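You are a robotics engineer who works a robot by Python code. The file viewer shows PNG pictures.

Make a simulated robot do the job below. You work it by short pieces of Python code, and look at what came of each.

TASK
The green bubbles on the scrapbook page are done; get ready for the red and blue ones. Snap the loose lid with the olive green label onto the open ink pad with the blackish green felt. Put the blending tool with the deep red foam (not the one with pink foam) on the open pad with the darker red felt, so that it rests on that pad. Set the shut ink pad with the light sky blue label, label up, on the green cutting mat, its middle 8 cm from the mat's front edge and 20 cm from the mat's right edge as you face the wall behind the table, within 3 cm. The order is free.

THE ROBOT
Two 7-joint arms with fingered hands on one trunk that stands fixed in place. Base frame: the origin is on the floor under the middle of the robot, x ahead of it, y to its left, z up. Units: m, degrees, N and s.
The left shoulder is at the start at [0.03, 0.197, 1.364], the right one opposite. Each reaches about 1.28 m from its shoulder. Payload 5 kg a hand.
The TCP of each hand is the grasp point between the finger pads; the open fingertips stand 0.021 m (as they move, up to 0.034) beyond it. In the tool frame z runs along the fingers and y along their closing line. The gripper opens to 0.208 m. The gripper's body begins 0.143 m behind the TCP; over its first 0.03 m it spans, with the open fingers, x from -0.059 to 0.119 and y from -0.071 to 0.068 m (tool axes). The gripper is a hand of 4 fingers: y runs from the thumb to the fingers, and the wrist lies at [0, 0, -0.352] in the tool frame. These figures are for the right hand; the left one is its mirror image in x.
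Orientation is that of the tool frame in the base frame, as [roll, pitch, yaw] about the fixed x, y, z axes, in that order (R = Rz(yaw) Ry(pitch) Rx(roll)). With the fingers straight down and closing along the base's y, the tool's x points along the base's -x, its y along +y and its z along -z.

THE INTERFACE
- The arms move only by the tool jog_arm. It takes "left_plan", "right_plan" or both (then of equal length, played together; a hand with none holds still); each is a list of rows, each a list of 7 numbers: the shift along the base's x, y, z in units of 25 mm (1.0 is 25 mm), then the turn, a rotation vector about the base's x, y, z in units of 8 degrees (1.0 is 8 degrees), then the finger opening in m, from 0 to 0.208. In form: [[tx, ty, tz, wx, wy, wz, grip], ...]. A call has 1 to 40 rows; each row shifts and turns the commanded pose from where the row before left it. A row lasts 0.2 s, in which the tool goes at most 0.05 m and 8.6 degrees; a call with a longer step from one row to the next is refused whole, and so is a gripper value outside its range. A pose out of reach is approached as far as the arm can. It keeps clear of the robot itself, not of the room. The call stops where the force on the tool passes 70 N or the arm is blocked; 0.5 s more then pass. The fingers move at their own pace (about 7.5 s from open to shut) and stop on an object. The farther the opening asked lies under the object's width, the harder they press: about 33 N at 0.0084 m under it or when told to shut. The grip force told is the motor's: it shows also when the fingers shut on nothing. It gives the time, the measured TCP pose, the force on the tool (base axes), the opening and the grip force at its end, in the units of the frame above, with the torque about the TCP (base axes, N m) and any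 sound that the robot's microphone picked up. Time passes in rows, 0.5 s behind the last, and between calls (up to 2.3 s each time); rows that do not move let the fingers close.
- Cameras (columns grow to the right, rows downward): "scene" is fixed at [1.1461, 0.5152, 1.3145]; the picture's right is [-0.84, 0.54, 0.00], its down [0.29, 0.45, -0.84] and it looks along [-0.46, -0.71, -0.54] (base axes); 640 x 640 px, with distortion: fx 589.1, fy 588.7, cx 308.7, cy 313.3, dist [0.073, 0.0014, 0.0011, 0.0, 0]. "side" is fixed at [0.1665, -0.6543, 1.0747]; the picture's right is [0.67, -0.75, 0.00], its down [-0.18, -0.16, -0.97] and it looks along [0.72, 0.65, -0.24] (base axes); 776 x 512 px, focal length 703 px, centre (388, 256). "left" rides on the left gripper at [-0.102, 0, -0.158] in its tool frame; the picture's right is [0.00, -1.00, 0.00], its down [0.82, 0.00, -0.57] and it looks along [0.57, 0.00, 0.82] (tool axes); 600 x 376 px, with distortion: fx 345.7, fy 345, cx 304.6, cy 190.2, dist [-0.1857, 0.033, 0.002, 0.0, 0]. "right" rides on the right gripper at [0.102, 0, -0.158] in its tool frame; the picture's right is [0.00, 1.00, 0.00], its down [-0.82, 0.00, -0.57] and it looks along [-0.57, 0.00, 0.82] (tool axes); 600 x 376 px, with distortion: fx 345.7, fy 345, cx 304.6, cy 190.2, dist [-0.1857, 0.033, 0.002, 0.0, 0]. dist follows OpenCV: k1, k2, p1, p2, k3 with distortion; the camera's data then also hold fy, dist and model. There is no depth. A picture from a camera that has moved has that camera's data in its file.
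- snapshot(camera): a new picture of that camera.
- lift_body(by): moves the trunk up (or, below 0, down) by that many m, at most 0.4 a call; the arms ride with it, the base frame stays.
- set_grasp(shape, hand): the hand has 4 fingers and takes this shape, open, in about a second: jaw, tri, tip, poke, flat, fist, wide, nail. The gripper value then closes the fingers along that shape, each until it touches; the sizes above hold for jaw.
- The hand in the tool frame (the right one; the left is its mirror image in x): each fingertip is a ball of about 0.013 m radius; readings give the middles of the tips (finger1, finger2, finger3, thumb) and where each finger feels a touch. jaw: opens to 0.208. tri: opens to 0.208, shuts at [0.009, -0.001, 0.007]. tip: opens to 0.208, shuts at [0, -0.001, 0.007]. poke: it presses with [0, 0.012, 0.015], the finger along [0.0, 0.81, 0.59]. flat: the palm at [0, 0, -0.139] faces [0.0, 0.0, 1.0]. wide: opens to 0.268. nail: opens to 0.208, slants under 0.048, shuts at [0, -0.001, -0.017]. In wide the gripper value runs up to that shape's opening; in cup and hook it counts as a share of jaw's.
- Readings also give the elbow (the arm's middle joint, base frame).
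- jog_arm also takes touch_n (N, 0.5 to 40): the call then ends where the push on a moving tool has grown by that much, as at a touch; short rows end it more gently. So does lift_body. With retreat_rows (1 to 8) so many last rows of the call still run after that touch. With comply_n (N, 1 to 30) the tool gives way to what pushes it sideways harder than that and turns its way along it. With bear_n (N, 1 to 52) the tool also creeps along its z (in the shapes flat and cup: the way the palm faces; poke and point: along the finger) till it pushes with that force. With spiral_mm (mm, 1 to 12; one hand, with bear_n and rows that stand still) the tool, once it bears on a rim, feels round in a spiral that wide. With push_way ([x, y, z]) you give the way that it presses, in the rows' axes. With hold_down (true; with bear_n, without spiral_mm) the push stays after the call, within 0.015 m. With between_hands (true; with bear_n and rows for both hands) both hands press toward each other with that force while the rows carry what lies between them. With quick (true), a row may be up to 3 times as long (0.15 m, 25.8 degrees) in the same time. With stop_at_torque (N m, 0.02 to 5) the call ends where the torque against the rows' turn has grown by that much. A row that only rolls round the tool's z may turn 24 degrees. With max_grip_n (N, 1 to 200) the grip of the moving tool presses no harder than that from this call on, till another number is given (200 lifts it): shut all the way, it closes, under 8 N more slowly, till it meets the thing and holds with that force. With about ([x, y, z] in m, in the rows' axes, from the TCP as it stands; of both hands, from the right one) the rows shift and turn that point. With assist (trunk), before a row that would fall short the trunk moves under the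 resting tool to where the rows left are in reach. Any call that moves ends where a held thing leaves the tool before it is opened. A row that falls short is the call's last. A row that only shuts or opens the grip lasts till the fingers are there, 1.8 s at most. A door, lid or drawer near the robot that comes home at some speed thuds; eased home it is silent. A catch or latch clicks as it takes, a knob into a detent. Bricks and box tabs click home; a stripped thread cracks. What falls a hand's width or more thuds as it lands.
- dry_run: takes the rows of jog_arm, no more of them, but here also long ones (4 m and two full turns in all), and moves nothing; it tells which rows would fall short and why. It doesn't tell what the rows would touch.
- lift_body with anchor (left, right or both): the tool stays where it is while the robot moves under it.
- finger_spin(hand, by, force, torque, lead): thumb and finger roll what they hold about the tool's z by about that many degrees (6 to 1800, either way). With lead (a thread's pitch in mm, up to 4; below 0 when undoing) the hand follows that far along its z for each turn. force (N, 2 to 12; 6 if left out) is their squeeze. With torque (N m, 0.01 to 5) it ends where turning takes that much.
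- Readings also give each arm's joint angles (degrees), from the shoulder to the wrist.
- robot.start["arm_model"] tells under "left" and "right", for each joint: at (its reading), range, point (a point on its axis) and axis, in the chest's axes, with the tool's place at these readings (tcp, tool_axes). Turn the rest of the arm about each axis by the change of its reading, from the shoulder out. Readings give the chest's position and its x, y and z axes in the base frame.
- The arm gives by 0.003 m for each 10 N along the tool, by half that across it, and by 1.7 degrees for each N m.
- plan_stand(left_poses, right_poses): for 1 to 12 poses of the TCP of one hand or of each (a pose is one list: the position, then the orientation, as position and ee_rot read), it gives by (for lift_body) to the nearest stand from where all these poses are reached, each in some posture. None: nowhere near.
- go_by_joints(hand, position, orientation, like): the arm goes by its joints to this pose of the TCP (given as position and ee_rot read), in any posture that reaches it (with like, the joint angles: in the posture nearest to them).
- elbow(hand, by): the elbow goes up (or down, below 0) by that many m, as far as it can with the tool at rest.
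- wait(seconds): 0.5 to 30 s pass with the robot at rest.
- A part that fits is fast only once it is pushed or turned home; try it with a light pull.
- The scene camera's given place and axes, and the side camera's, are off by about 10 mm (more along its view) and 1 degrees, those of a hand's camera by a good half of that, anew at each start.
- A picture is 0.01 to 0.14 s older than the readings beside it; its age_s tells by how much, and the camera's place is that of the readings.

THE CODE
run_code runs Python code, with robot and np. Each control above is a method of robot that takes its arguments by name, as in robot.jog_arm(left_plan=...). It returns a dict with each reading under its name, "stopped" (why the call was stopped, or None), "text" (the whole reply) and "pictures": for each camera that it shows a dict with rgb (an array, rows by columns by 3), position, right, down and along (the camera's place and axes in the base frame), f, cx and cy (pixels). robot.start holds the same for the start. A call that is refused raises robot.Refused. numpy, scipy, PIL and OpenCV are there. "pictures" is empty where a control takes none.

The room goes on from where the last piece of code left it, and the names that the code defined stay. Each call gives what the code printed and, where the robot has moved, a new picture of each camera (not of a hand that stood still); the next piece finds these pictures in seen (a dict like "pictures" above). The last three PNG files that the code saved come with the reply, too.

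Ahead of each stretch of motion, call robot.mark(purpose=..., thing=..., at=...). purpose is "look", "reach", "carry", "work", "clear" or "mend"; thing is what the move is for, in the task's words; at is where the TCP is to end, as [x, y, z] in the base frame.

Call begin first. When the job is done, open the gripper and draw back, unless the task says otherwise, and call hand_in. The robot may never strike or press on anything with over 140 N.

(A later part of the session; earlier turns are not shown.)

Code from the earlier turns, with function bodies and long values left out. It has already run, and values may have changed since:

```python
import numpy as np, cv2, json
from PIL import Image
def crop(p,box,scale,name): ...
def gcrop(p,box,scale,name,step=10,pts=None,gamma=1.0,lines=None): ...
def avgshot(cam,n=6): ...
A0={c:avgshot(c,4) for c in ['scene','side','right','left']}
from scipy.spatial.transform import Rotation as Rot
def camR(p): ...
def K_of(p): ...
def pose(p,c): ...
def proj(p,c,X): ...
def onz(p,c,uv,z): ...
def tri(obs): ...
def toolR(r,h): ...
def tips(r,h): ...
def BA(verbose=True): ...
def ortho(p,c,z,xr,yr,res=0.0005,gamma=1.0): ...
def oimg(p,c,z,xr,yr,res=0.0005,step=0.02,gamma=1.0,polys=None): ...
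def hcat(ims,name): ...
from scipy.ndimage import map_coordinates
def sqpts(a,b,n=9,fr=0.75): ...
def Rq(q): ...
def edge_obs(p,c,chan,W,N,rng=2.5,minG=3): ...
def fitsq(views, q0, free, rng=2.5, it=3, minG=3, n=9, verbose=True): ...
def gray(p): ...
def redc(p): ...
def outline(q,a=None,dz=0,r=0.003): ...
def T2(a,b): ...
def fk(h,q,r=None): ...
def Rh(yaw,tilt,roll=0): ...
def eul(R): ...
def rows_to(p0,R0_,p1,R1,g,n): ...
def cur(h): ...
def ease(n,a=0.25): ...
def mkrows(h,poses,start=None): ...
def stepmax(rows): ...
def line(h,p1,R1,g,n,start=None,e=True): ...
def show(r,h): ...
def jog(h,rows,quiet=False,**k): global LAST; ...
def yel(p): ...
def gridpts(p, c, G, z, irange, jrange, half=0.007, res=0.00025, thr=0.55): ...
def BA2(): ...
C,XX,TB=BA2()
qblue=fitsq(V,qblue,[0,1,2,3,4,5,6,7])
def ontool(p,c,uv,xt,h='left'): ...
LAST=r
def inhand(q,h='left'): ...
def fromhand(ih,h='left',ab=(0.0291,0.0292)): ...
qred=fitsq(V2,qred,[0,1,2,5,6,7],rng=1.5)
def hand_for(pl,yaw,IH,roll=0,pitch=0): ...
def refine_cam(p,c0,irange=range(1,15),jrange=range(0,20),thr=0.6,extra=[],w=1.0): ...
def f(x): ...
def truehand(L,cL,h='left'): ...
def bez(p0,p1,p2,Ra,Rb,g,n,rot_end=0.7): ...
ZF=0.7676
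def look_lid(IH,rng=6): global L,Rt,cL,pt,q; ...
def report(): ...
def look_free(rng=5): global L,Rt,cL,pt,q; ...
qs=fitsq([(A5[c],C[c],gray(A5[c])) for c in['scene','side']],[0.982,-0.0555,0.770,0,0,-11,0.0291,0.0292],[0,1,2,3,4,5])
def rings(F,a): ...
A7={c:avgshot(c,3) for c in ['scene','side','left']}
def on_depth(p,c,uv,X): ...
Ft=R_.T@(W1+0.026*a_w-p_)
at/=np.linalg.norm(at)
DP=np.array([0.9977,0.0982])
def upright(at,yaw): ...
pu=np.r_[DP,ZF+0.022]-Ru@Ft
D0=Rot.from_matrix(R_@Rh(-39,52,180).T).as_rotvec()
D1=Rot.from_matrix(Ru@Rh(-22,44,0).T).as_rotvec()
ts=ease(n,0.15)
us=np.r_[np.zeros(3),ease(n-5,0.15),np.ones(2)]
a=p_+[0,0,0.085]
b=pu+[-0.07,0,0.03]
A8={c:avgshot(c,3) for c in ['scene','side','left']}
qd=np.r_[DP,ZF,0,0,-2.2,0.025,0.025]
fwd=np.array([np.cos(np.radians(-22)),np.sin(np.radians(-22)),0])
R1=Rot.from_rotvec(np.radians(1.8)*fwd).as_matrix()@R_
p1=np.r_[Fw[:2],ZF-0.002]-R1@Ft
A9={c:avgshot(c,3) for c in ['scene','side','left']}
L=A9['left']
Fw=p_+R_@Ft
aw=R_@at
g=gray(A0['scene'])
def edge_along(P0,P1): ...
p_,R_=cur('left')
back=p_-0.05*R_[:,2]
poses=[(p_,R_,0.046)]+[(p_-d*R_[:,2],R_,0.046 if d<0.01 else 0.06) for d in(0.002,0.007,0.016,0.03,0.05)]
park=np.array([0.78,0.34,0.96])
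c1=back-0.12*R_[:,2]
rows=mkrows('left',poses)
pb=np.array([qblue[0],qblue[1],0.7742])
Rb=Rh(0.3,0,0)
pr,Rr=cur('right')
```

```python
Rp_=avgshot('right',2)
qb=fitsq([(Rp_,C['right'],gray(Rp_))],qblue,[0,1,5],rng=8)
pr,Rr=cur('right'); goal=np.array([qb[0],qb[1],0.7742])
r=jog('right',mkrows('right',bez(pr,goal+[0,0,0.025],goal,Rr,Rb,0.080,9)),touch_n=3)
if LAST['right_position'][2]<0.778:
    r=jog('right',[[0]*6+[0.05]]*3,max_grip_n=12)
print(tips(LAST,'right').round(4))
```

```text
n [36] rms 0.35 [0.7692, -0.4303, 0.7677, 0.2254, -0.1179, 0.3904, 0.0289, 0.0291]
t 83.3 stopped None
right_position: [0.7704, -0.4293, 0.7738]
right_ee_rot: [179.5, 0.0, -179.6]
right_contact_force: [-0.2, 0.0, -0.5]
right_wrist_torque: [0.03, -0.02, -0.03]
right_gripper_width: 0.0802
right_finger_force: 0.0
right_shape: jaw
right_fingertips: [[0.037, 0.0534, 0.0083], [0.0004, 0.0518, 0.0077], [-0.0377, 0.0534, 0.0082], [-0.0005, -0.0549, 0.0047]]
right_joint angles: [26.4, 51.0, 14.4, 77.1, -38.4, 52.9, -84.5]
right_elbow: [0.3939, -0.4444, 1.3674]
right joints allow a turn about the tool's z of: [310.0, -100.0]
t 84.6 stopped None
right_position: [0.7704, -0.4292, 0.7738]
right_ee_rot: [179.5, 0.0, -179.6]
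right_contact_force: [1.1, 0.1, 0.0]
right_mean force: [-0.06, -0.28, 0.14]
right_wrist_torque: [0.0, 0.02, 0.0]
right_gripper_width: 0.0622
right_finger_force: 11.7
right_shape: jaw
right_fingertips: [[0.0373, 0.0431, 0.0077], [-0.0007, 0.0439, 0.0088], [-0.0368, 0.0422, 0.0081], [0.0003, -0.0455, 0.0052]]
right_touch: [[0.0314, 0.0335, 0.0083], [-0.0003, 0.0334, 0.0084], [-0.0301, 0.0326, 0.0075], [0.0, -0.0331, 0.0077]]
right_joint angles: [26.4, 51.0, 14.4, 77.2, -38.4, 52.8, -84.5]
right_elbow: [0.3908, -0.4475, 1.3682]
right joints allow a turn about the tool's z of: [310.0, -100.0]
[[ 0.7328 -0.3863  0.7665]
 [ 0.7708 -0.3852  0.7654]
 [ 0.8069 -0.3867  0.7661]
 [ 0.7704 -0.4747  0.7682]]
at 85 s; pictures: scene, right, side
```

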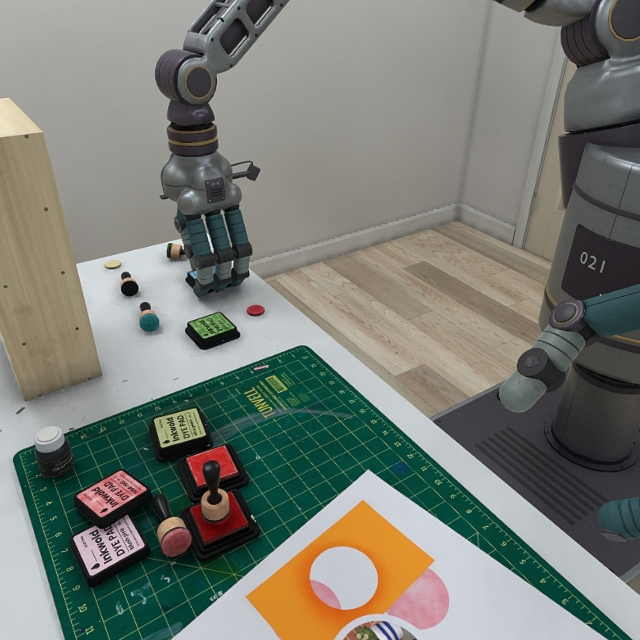

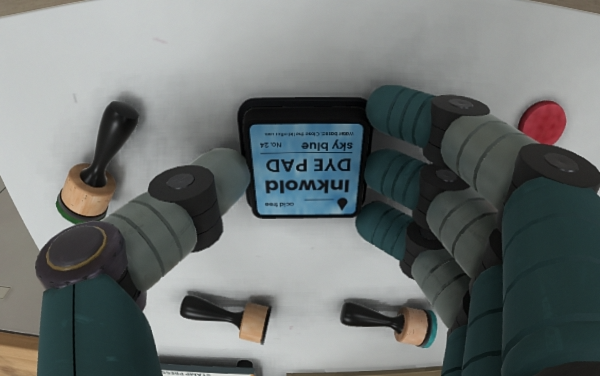

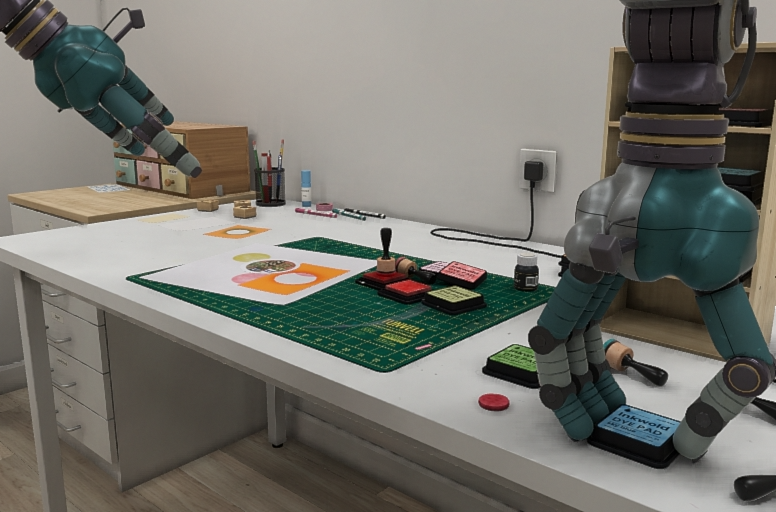

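```python
pr,Rr=cur('right'); tgt=np.array([0.804,0.0507,0.7765]); hov=tgt+[0,0,0.014]
a=pr+[0,0,0.085]; b=hov+[0,0,0.06]
u=np.linspace(0,1,400)[:,None]; B=(1-u)**3*pr+3*u*(1-u)**2*a+3*u*u*(1-u)*b+u**3*hov
sl=np.r_[0,np.cumsum(np.linalg.norm(np.diff(B,axis=0),axis=1))]; sl/=sl[-1]
poses=[(np.array([np.interp(s,sl,B[:,k]) for k in range(3)]),Rr,0.05) for s in ease(24,0.35)]
rows=mkrows('right',poses); print(stepmax(rows),[p.round(3).tolist() for p,_,_ in poses[:8]])
dr=robot.dry_run(right_plan=rows+[[0,0,-0.6,0,0,0,0.05]])['text']; print(dr)
if dr.startswith('every row'):
    robot.mark(purpose="carry",thing="shut ink pad with the light sky blue label",at=tgt.round(3).tolist())
    r=jog('right',rows)
    if r['stopped'] is None:
        pr,Rr=cur('right')
        r=jog('right',mkrows('right',line('right',tgt-[0,0,0.003],Rr,0.05,7)),touch_n=3)
        Rp_=avgshot('right',2); cR=refine_cam(Rp_,C['right'],irange=range(0,8),jrange=range(1,14))
        qb=fitsq([(Rp_,cR,gray(Rp_))],[0.804,0.0507,0.7704,0,0,0.4,0.0291,0.0292],[0,1,2,3,4,5],rng=8)
```

```text
(np.float64(0.0287), np.float64(0.0)) [[0.77, -0.429, 0.776], [0.771, -0.427, 0.784], [0.771, -0.419, 0.794], [0.772, -0.404, 0.804], [0.774, -0.385, 0.812], [0.775, -0.361, 0.819], [0.777, -0.335, 0.825], [0.779, -0.307, 0.829]]
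every row is in reach
right fingertips at the last pose, as now bent (base frame): [[0.767, 0.093, 0.768], [0.804, 0.095, 0.767], [0.841, 0.093, 0.768], [0.804, 0.005, 0.771]]
t 90.4 stopped None
right_position: [0.8035, 0.0511, 0.7922]
right_ee_rot: [179.6, 0.0, -179.6]
right_contact_force: [0.4, 0.9, -0.3]
right_wrist_torque: [-0.02, 0.0, 0.0]
right_gripper_width: 0.062
right_finger_force: 12.0
right_shape: jaw
right_fingertips: [[0.0373, 0.0431, 0.0077], [-0.0007, 0.0439, 0.0088], [-0.0368, 0.0422, 0.0081], [0.0003, -0.0455, 0.0052]]
right_touch: [[0.0309, 0.0339, 0.0079], [-0.0003, 0.0337, 0.0086], [-0.0296, 0.0331, 0.0077], [0.0007, -0.0334, 0.0079]]
right_joint angles: [-7.8, 65.6, 14.9, 69.0, -39.2, 58.2, -51.1]
right_elbow: [0.476, -0.1835, 1.3497]
right joints allow a turn about the tool's z of: [270.0, -130.0]
t 92.4 stopped stopped in row 7 (right hand): the force on the tool changed by as much as was asked; the commanded pose now lies on the row's line, as far along as the tool got
right_position: [0.8049, 0.0508, 0.776]
right_ee_rot: [179.6, 0.0, -179.6]
right_contact_force: [0.9, 0.0, 0.2]
right_wrist_torque: [0.02, -0.06, -0.01]
right_gripper_width: 0.062
right_finger_force: 11.7
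right_shape: jaw
right_fingertips: [[0.0373, 0.0431, 0.0077], [-0.0007, 0.0439, 0.0088], [-0.0368, 0.0422, 0.0081], [0.0003, -0.0455, 0.0052]]
right_touch: [[0.0311, 0.0345, 0.0077], [0.0006, 0.0332, 0.0092], [-0.0296, 0.033, 0.0078], [-0.0005, -0.0341, 0.0076]]
right_joint angles: [-7.6, 66.6, 14.5, 68.9, -39.4, 57.2, -51.0]
right_elbow: [0.48, -0.1831, 1.3424]
right joints allow a turn about the tool's z of: [270.0, -130.0]
stopped in row 7 (right hand): the force on the tool changed by as much as was asked; the commanded pose now lies on the row's line, as far along as the tool got
grid 38 rms 0.33 [0.3 0.5 0.1] [ 0.18 -0.07  0.16]
n [36] rms 0.10 [0.8034, 0.051, 0.7699, 0.1212, -0.3939, 0.3676, 0.0291, 0.0292]
at 92 s; pictures: scene, right, side
```

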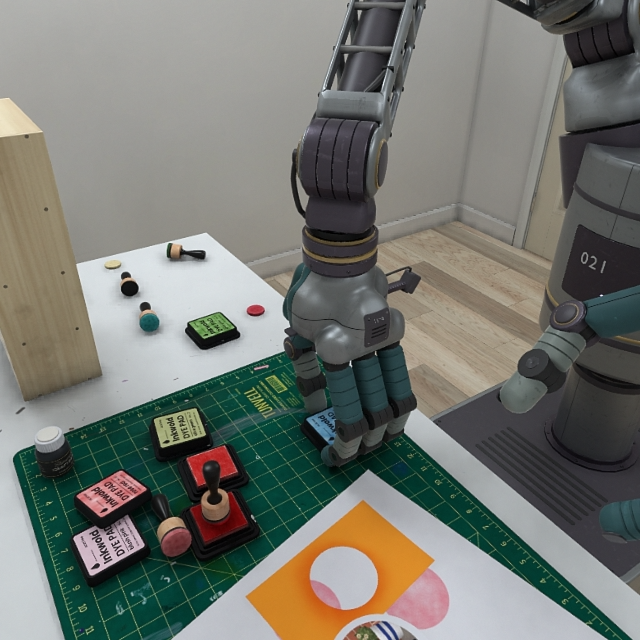

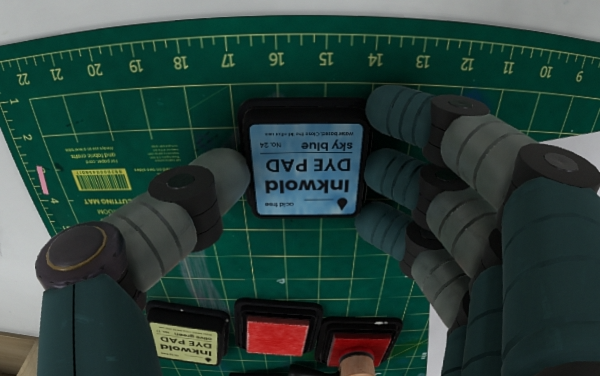

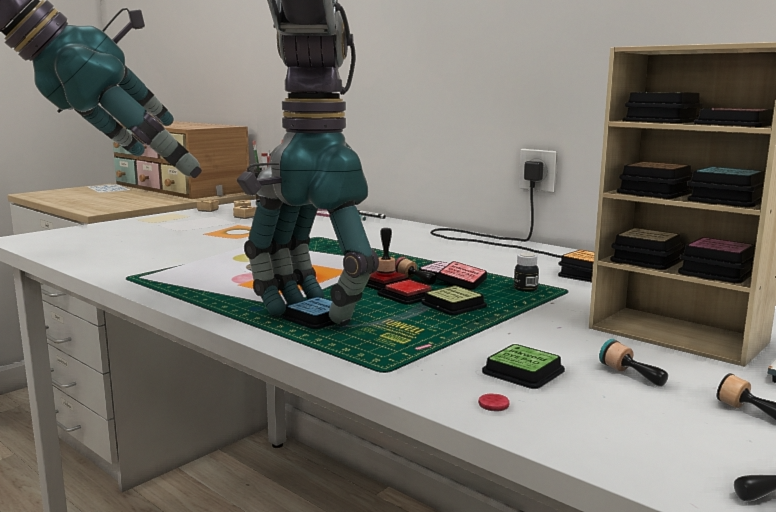

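```python
pr,Rr=cur('right'); end=np.array([0.68,-0.14,0.99])
robot.mark(purpose="clear",thing="shut ink pad with the light sky blue label",at=end.tolist())
c1=pr+[0,0,0.17]
poses=[(pr,Rr,0.082)]+[((1-s)**2*pr+2*s*(1-s)*c1+s*s*end,Rr,0.082 if s<0.05 else 0.14) for s in ease(15,0.35)]
r=jog('right',mkrows('right',poses))
AF={c:avgshot(c,4) for c in ['scene','side','right']}
V=[(AF[c],C[c],gray(AF[c])) for c in['scene','side']]
qb=fitsq(V,qb,[0,1,2,3,4,5]); print('from front',qb[0]-0.724,'from right',qb[1]+0.1495)
qs=fitsq(V,qs,[0,1,2,3,4,5])
qr=fitsq([(AF['side'],C['side'],redc(AF['side'])),(AF['scene'],C['scene'],redc(AF['scene']))],qred+[-0.001,0.003,0,0,0,-4,0,0],[0,1,5],rng=2.5); print(qred)
hcat([Image.fromarray(A['scene']['rgb']).crop((0,220,480,640)).resize((768,672)) for A in(A0,AF)],'a.png')
hcat([Image.fromarray(A['side']['rgb']).crop((250,200,776,512)).resize((789,468)) for A in(A0,AF)],'b.png')
gcrop(AF['side'],(270,215,500,340),6,'c.png',gamma=0.7)
```

```text
t 97.1 stopped None
right_position: [0.6798, -0.1409, 0.9885]
right_ee_rot: [179.4, 0.1, -179.6]
right_contact_force: [0.7, -1.2, 0.3]
right_wrist_torque: [0.02, 0.02, 0.03]
right_gripper_width: 0.1341
right_finger_force: 0.2
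right_shape: jaw
right_fingertips: [[0.0373, 0.0832, 0.0086], [0.0002, 0.0823, 0.0082], [-0.0368, 0.0832, 0.0077], [-0.0001, -0.0849, 0.0059]]
right_joint angles: [3.6, 32.0, 17.5, 98.2, -33.3, 59.5, -59.5]
right_elbow: [0.3184, -0.3331, 1.5327]
right joints allow a turn about the tool's z of: [300.0, -130.0]
n [36, 36] rms 0.20 [0.8017, 0.0499, 0.7696, 0.2643, -0.3004, 0.5933, 0.0291, 0.0292]
from front 0.07766165016090887 from right 0.19938029535293939
n [36, 36] rms 0.15 [0.9811, -0.0569, 0.7699, 0.2505, -0.7419, -10.2032, 0.0291, 0.0292]
n [36, 33] rms 0.26 [0.9723, 0.0254, 0.7673, 0.0, 0.0, -6.7661, 0.0255, 0.0254]
[ 0.97668782  0.02219967  0.7673481   0.          0.         -6.82500674
  0.02546995  0.02536487]
at 97 s; pictures: scene, right, side, a.png, b.png, c.png
```

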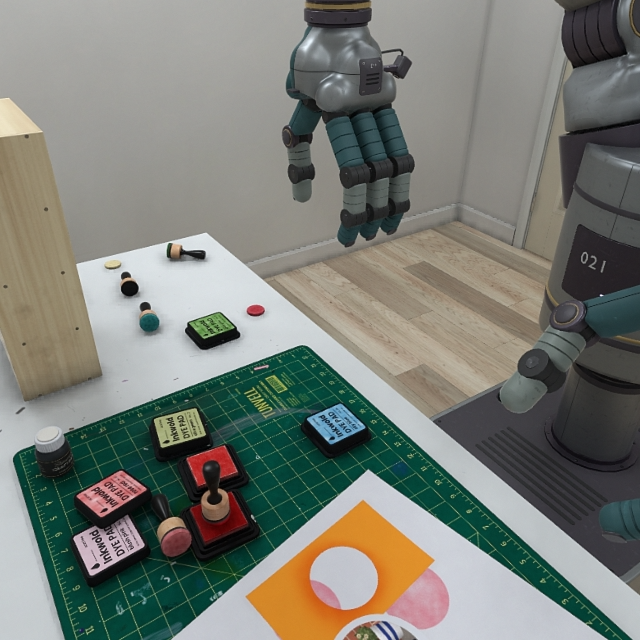

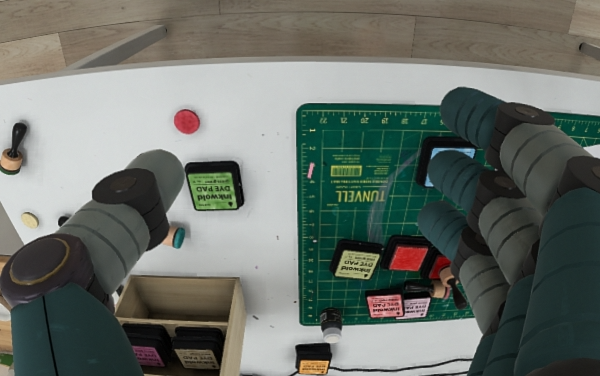

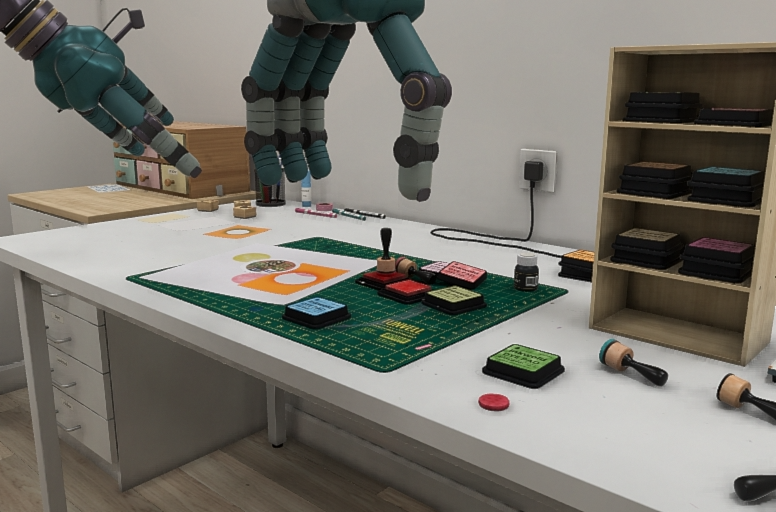

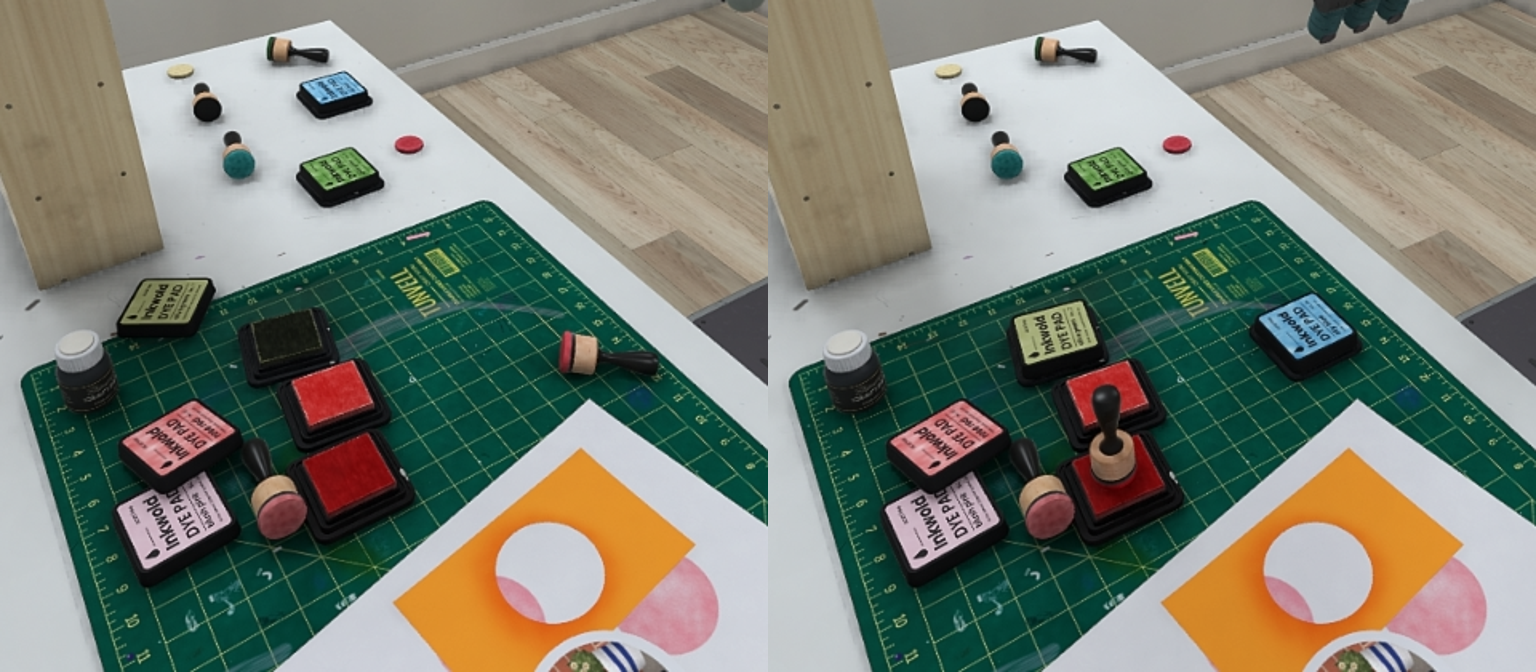

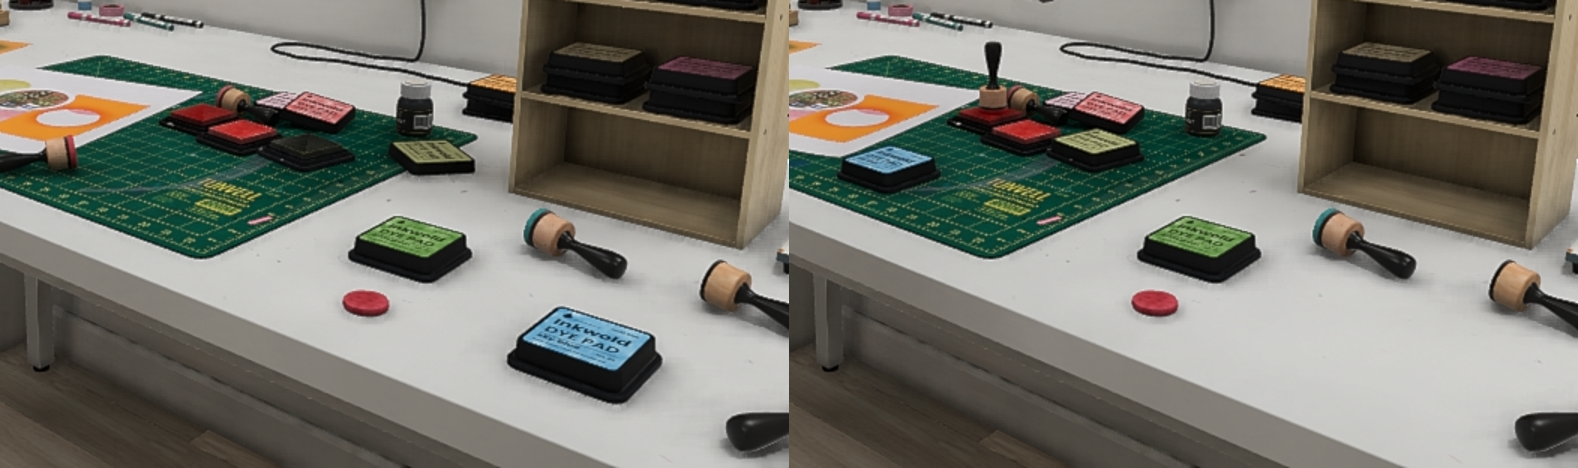

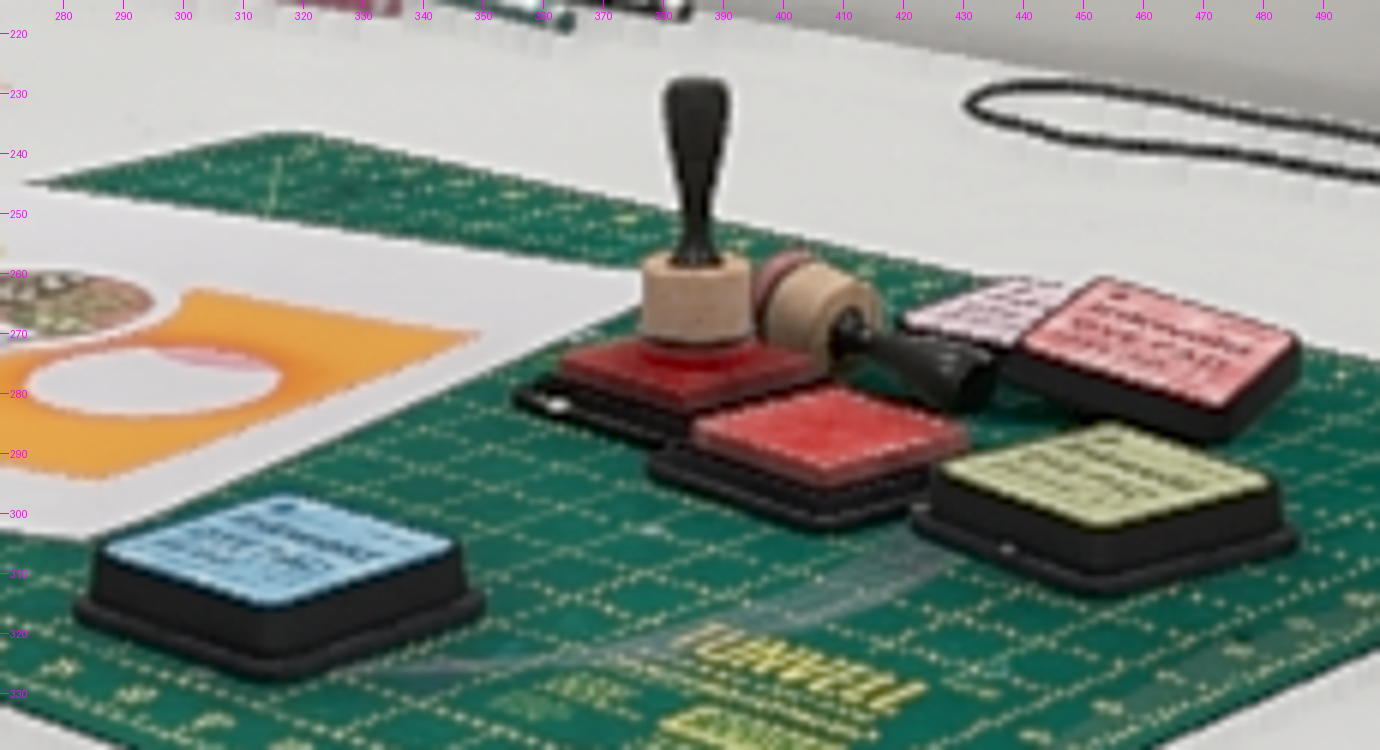

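Request:
hand_in()

```text
Handed in.
```

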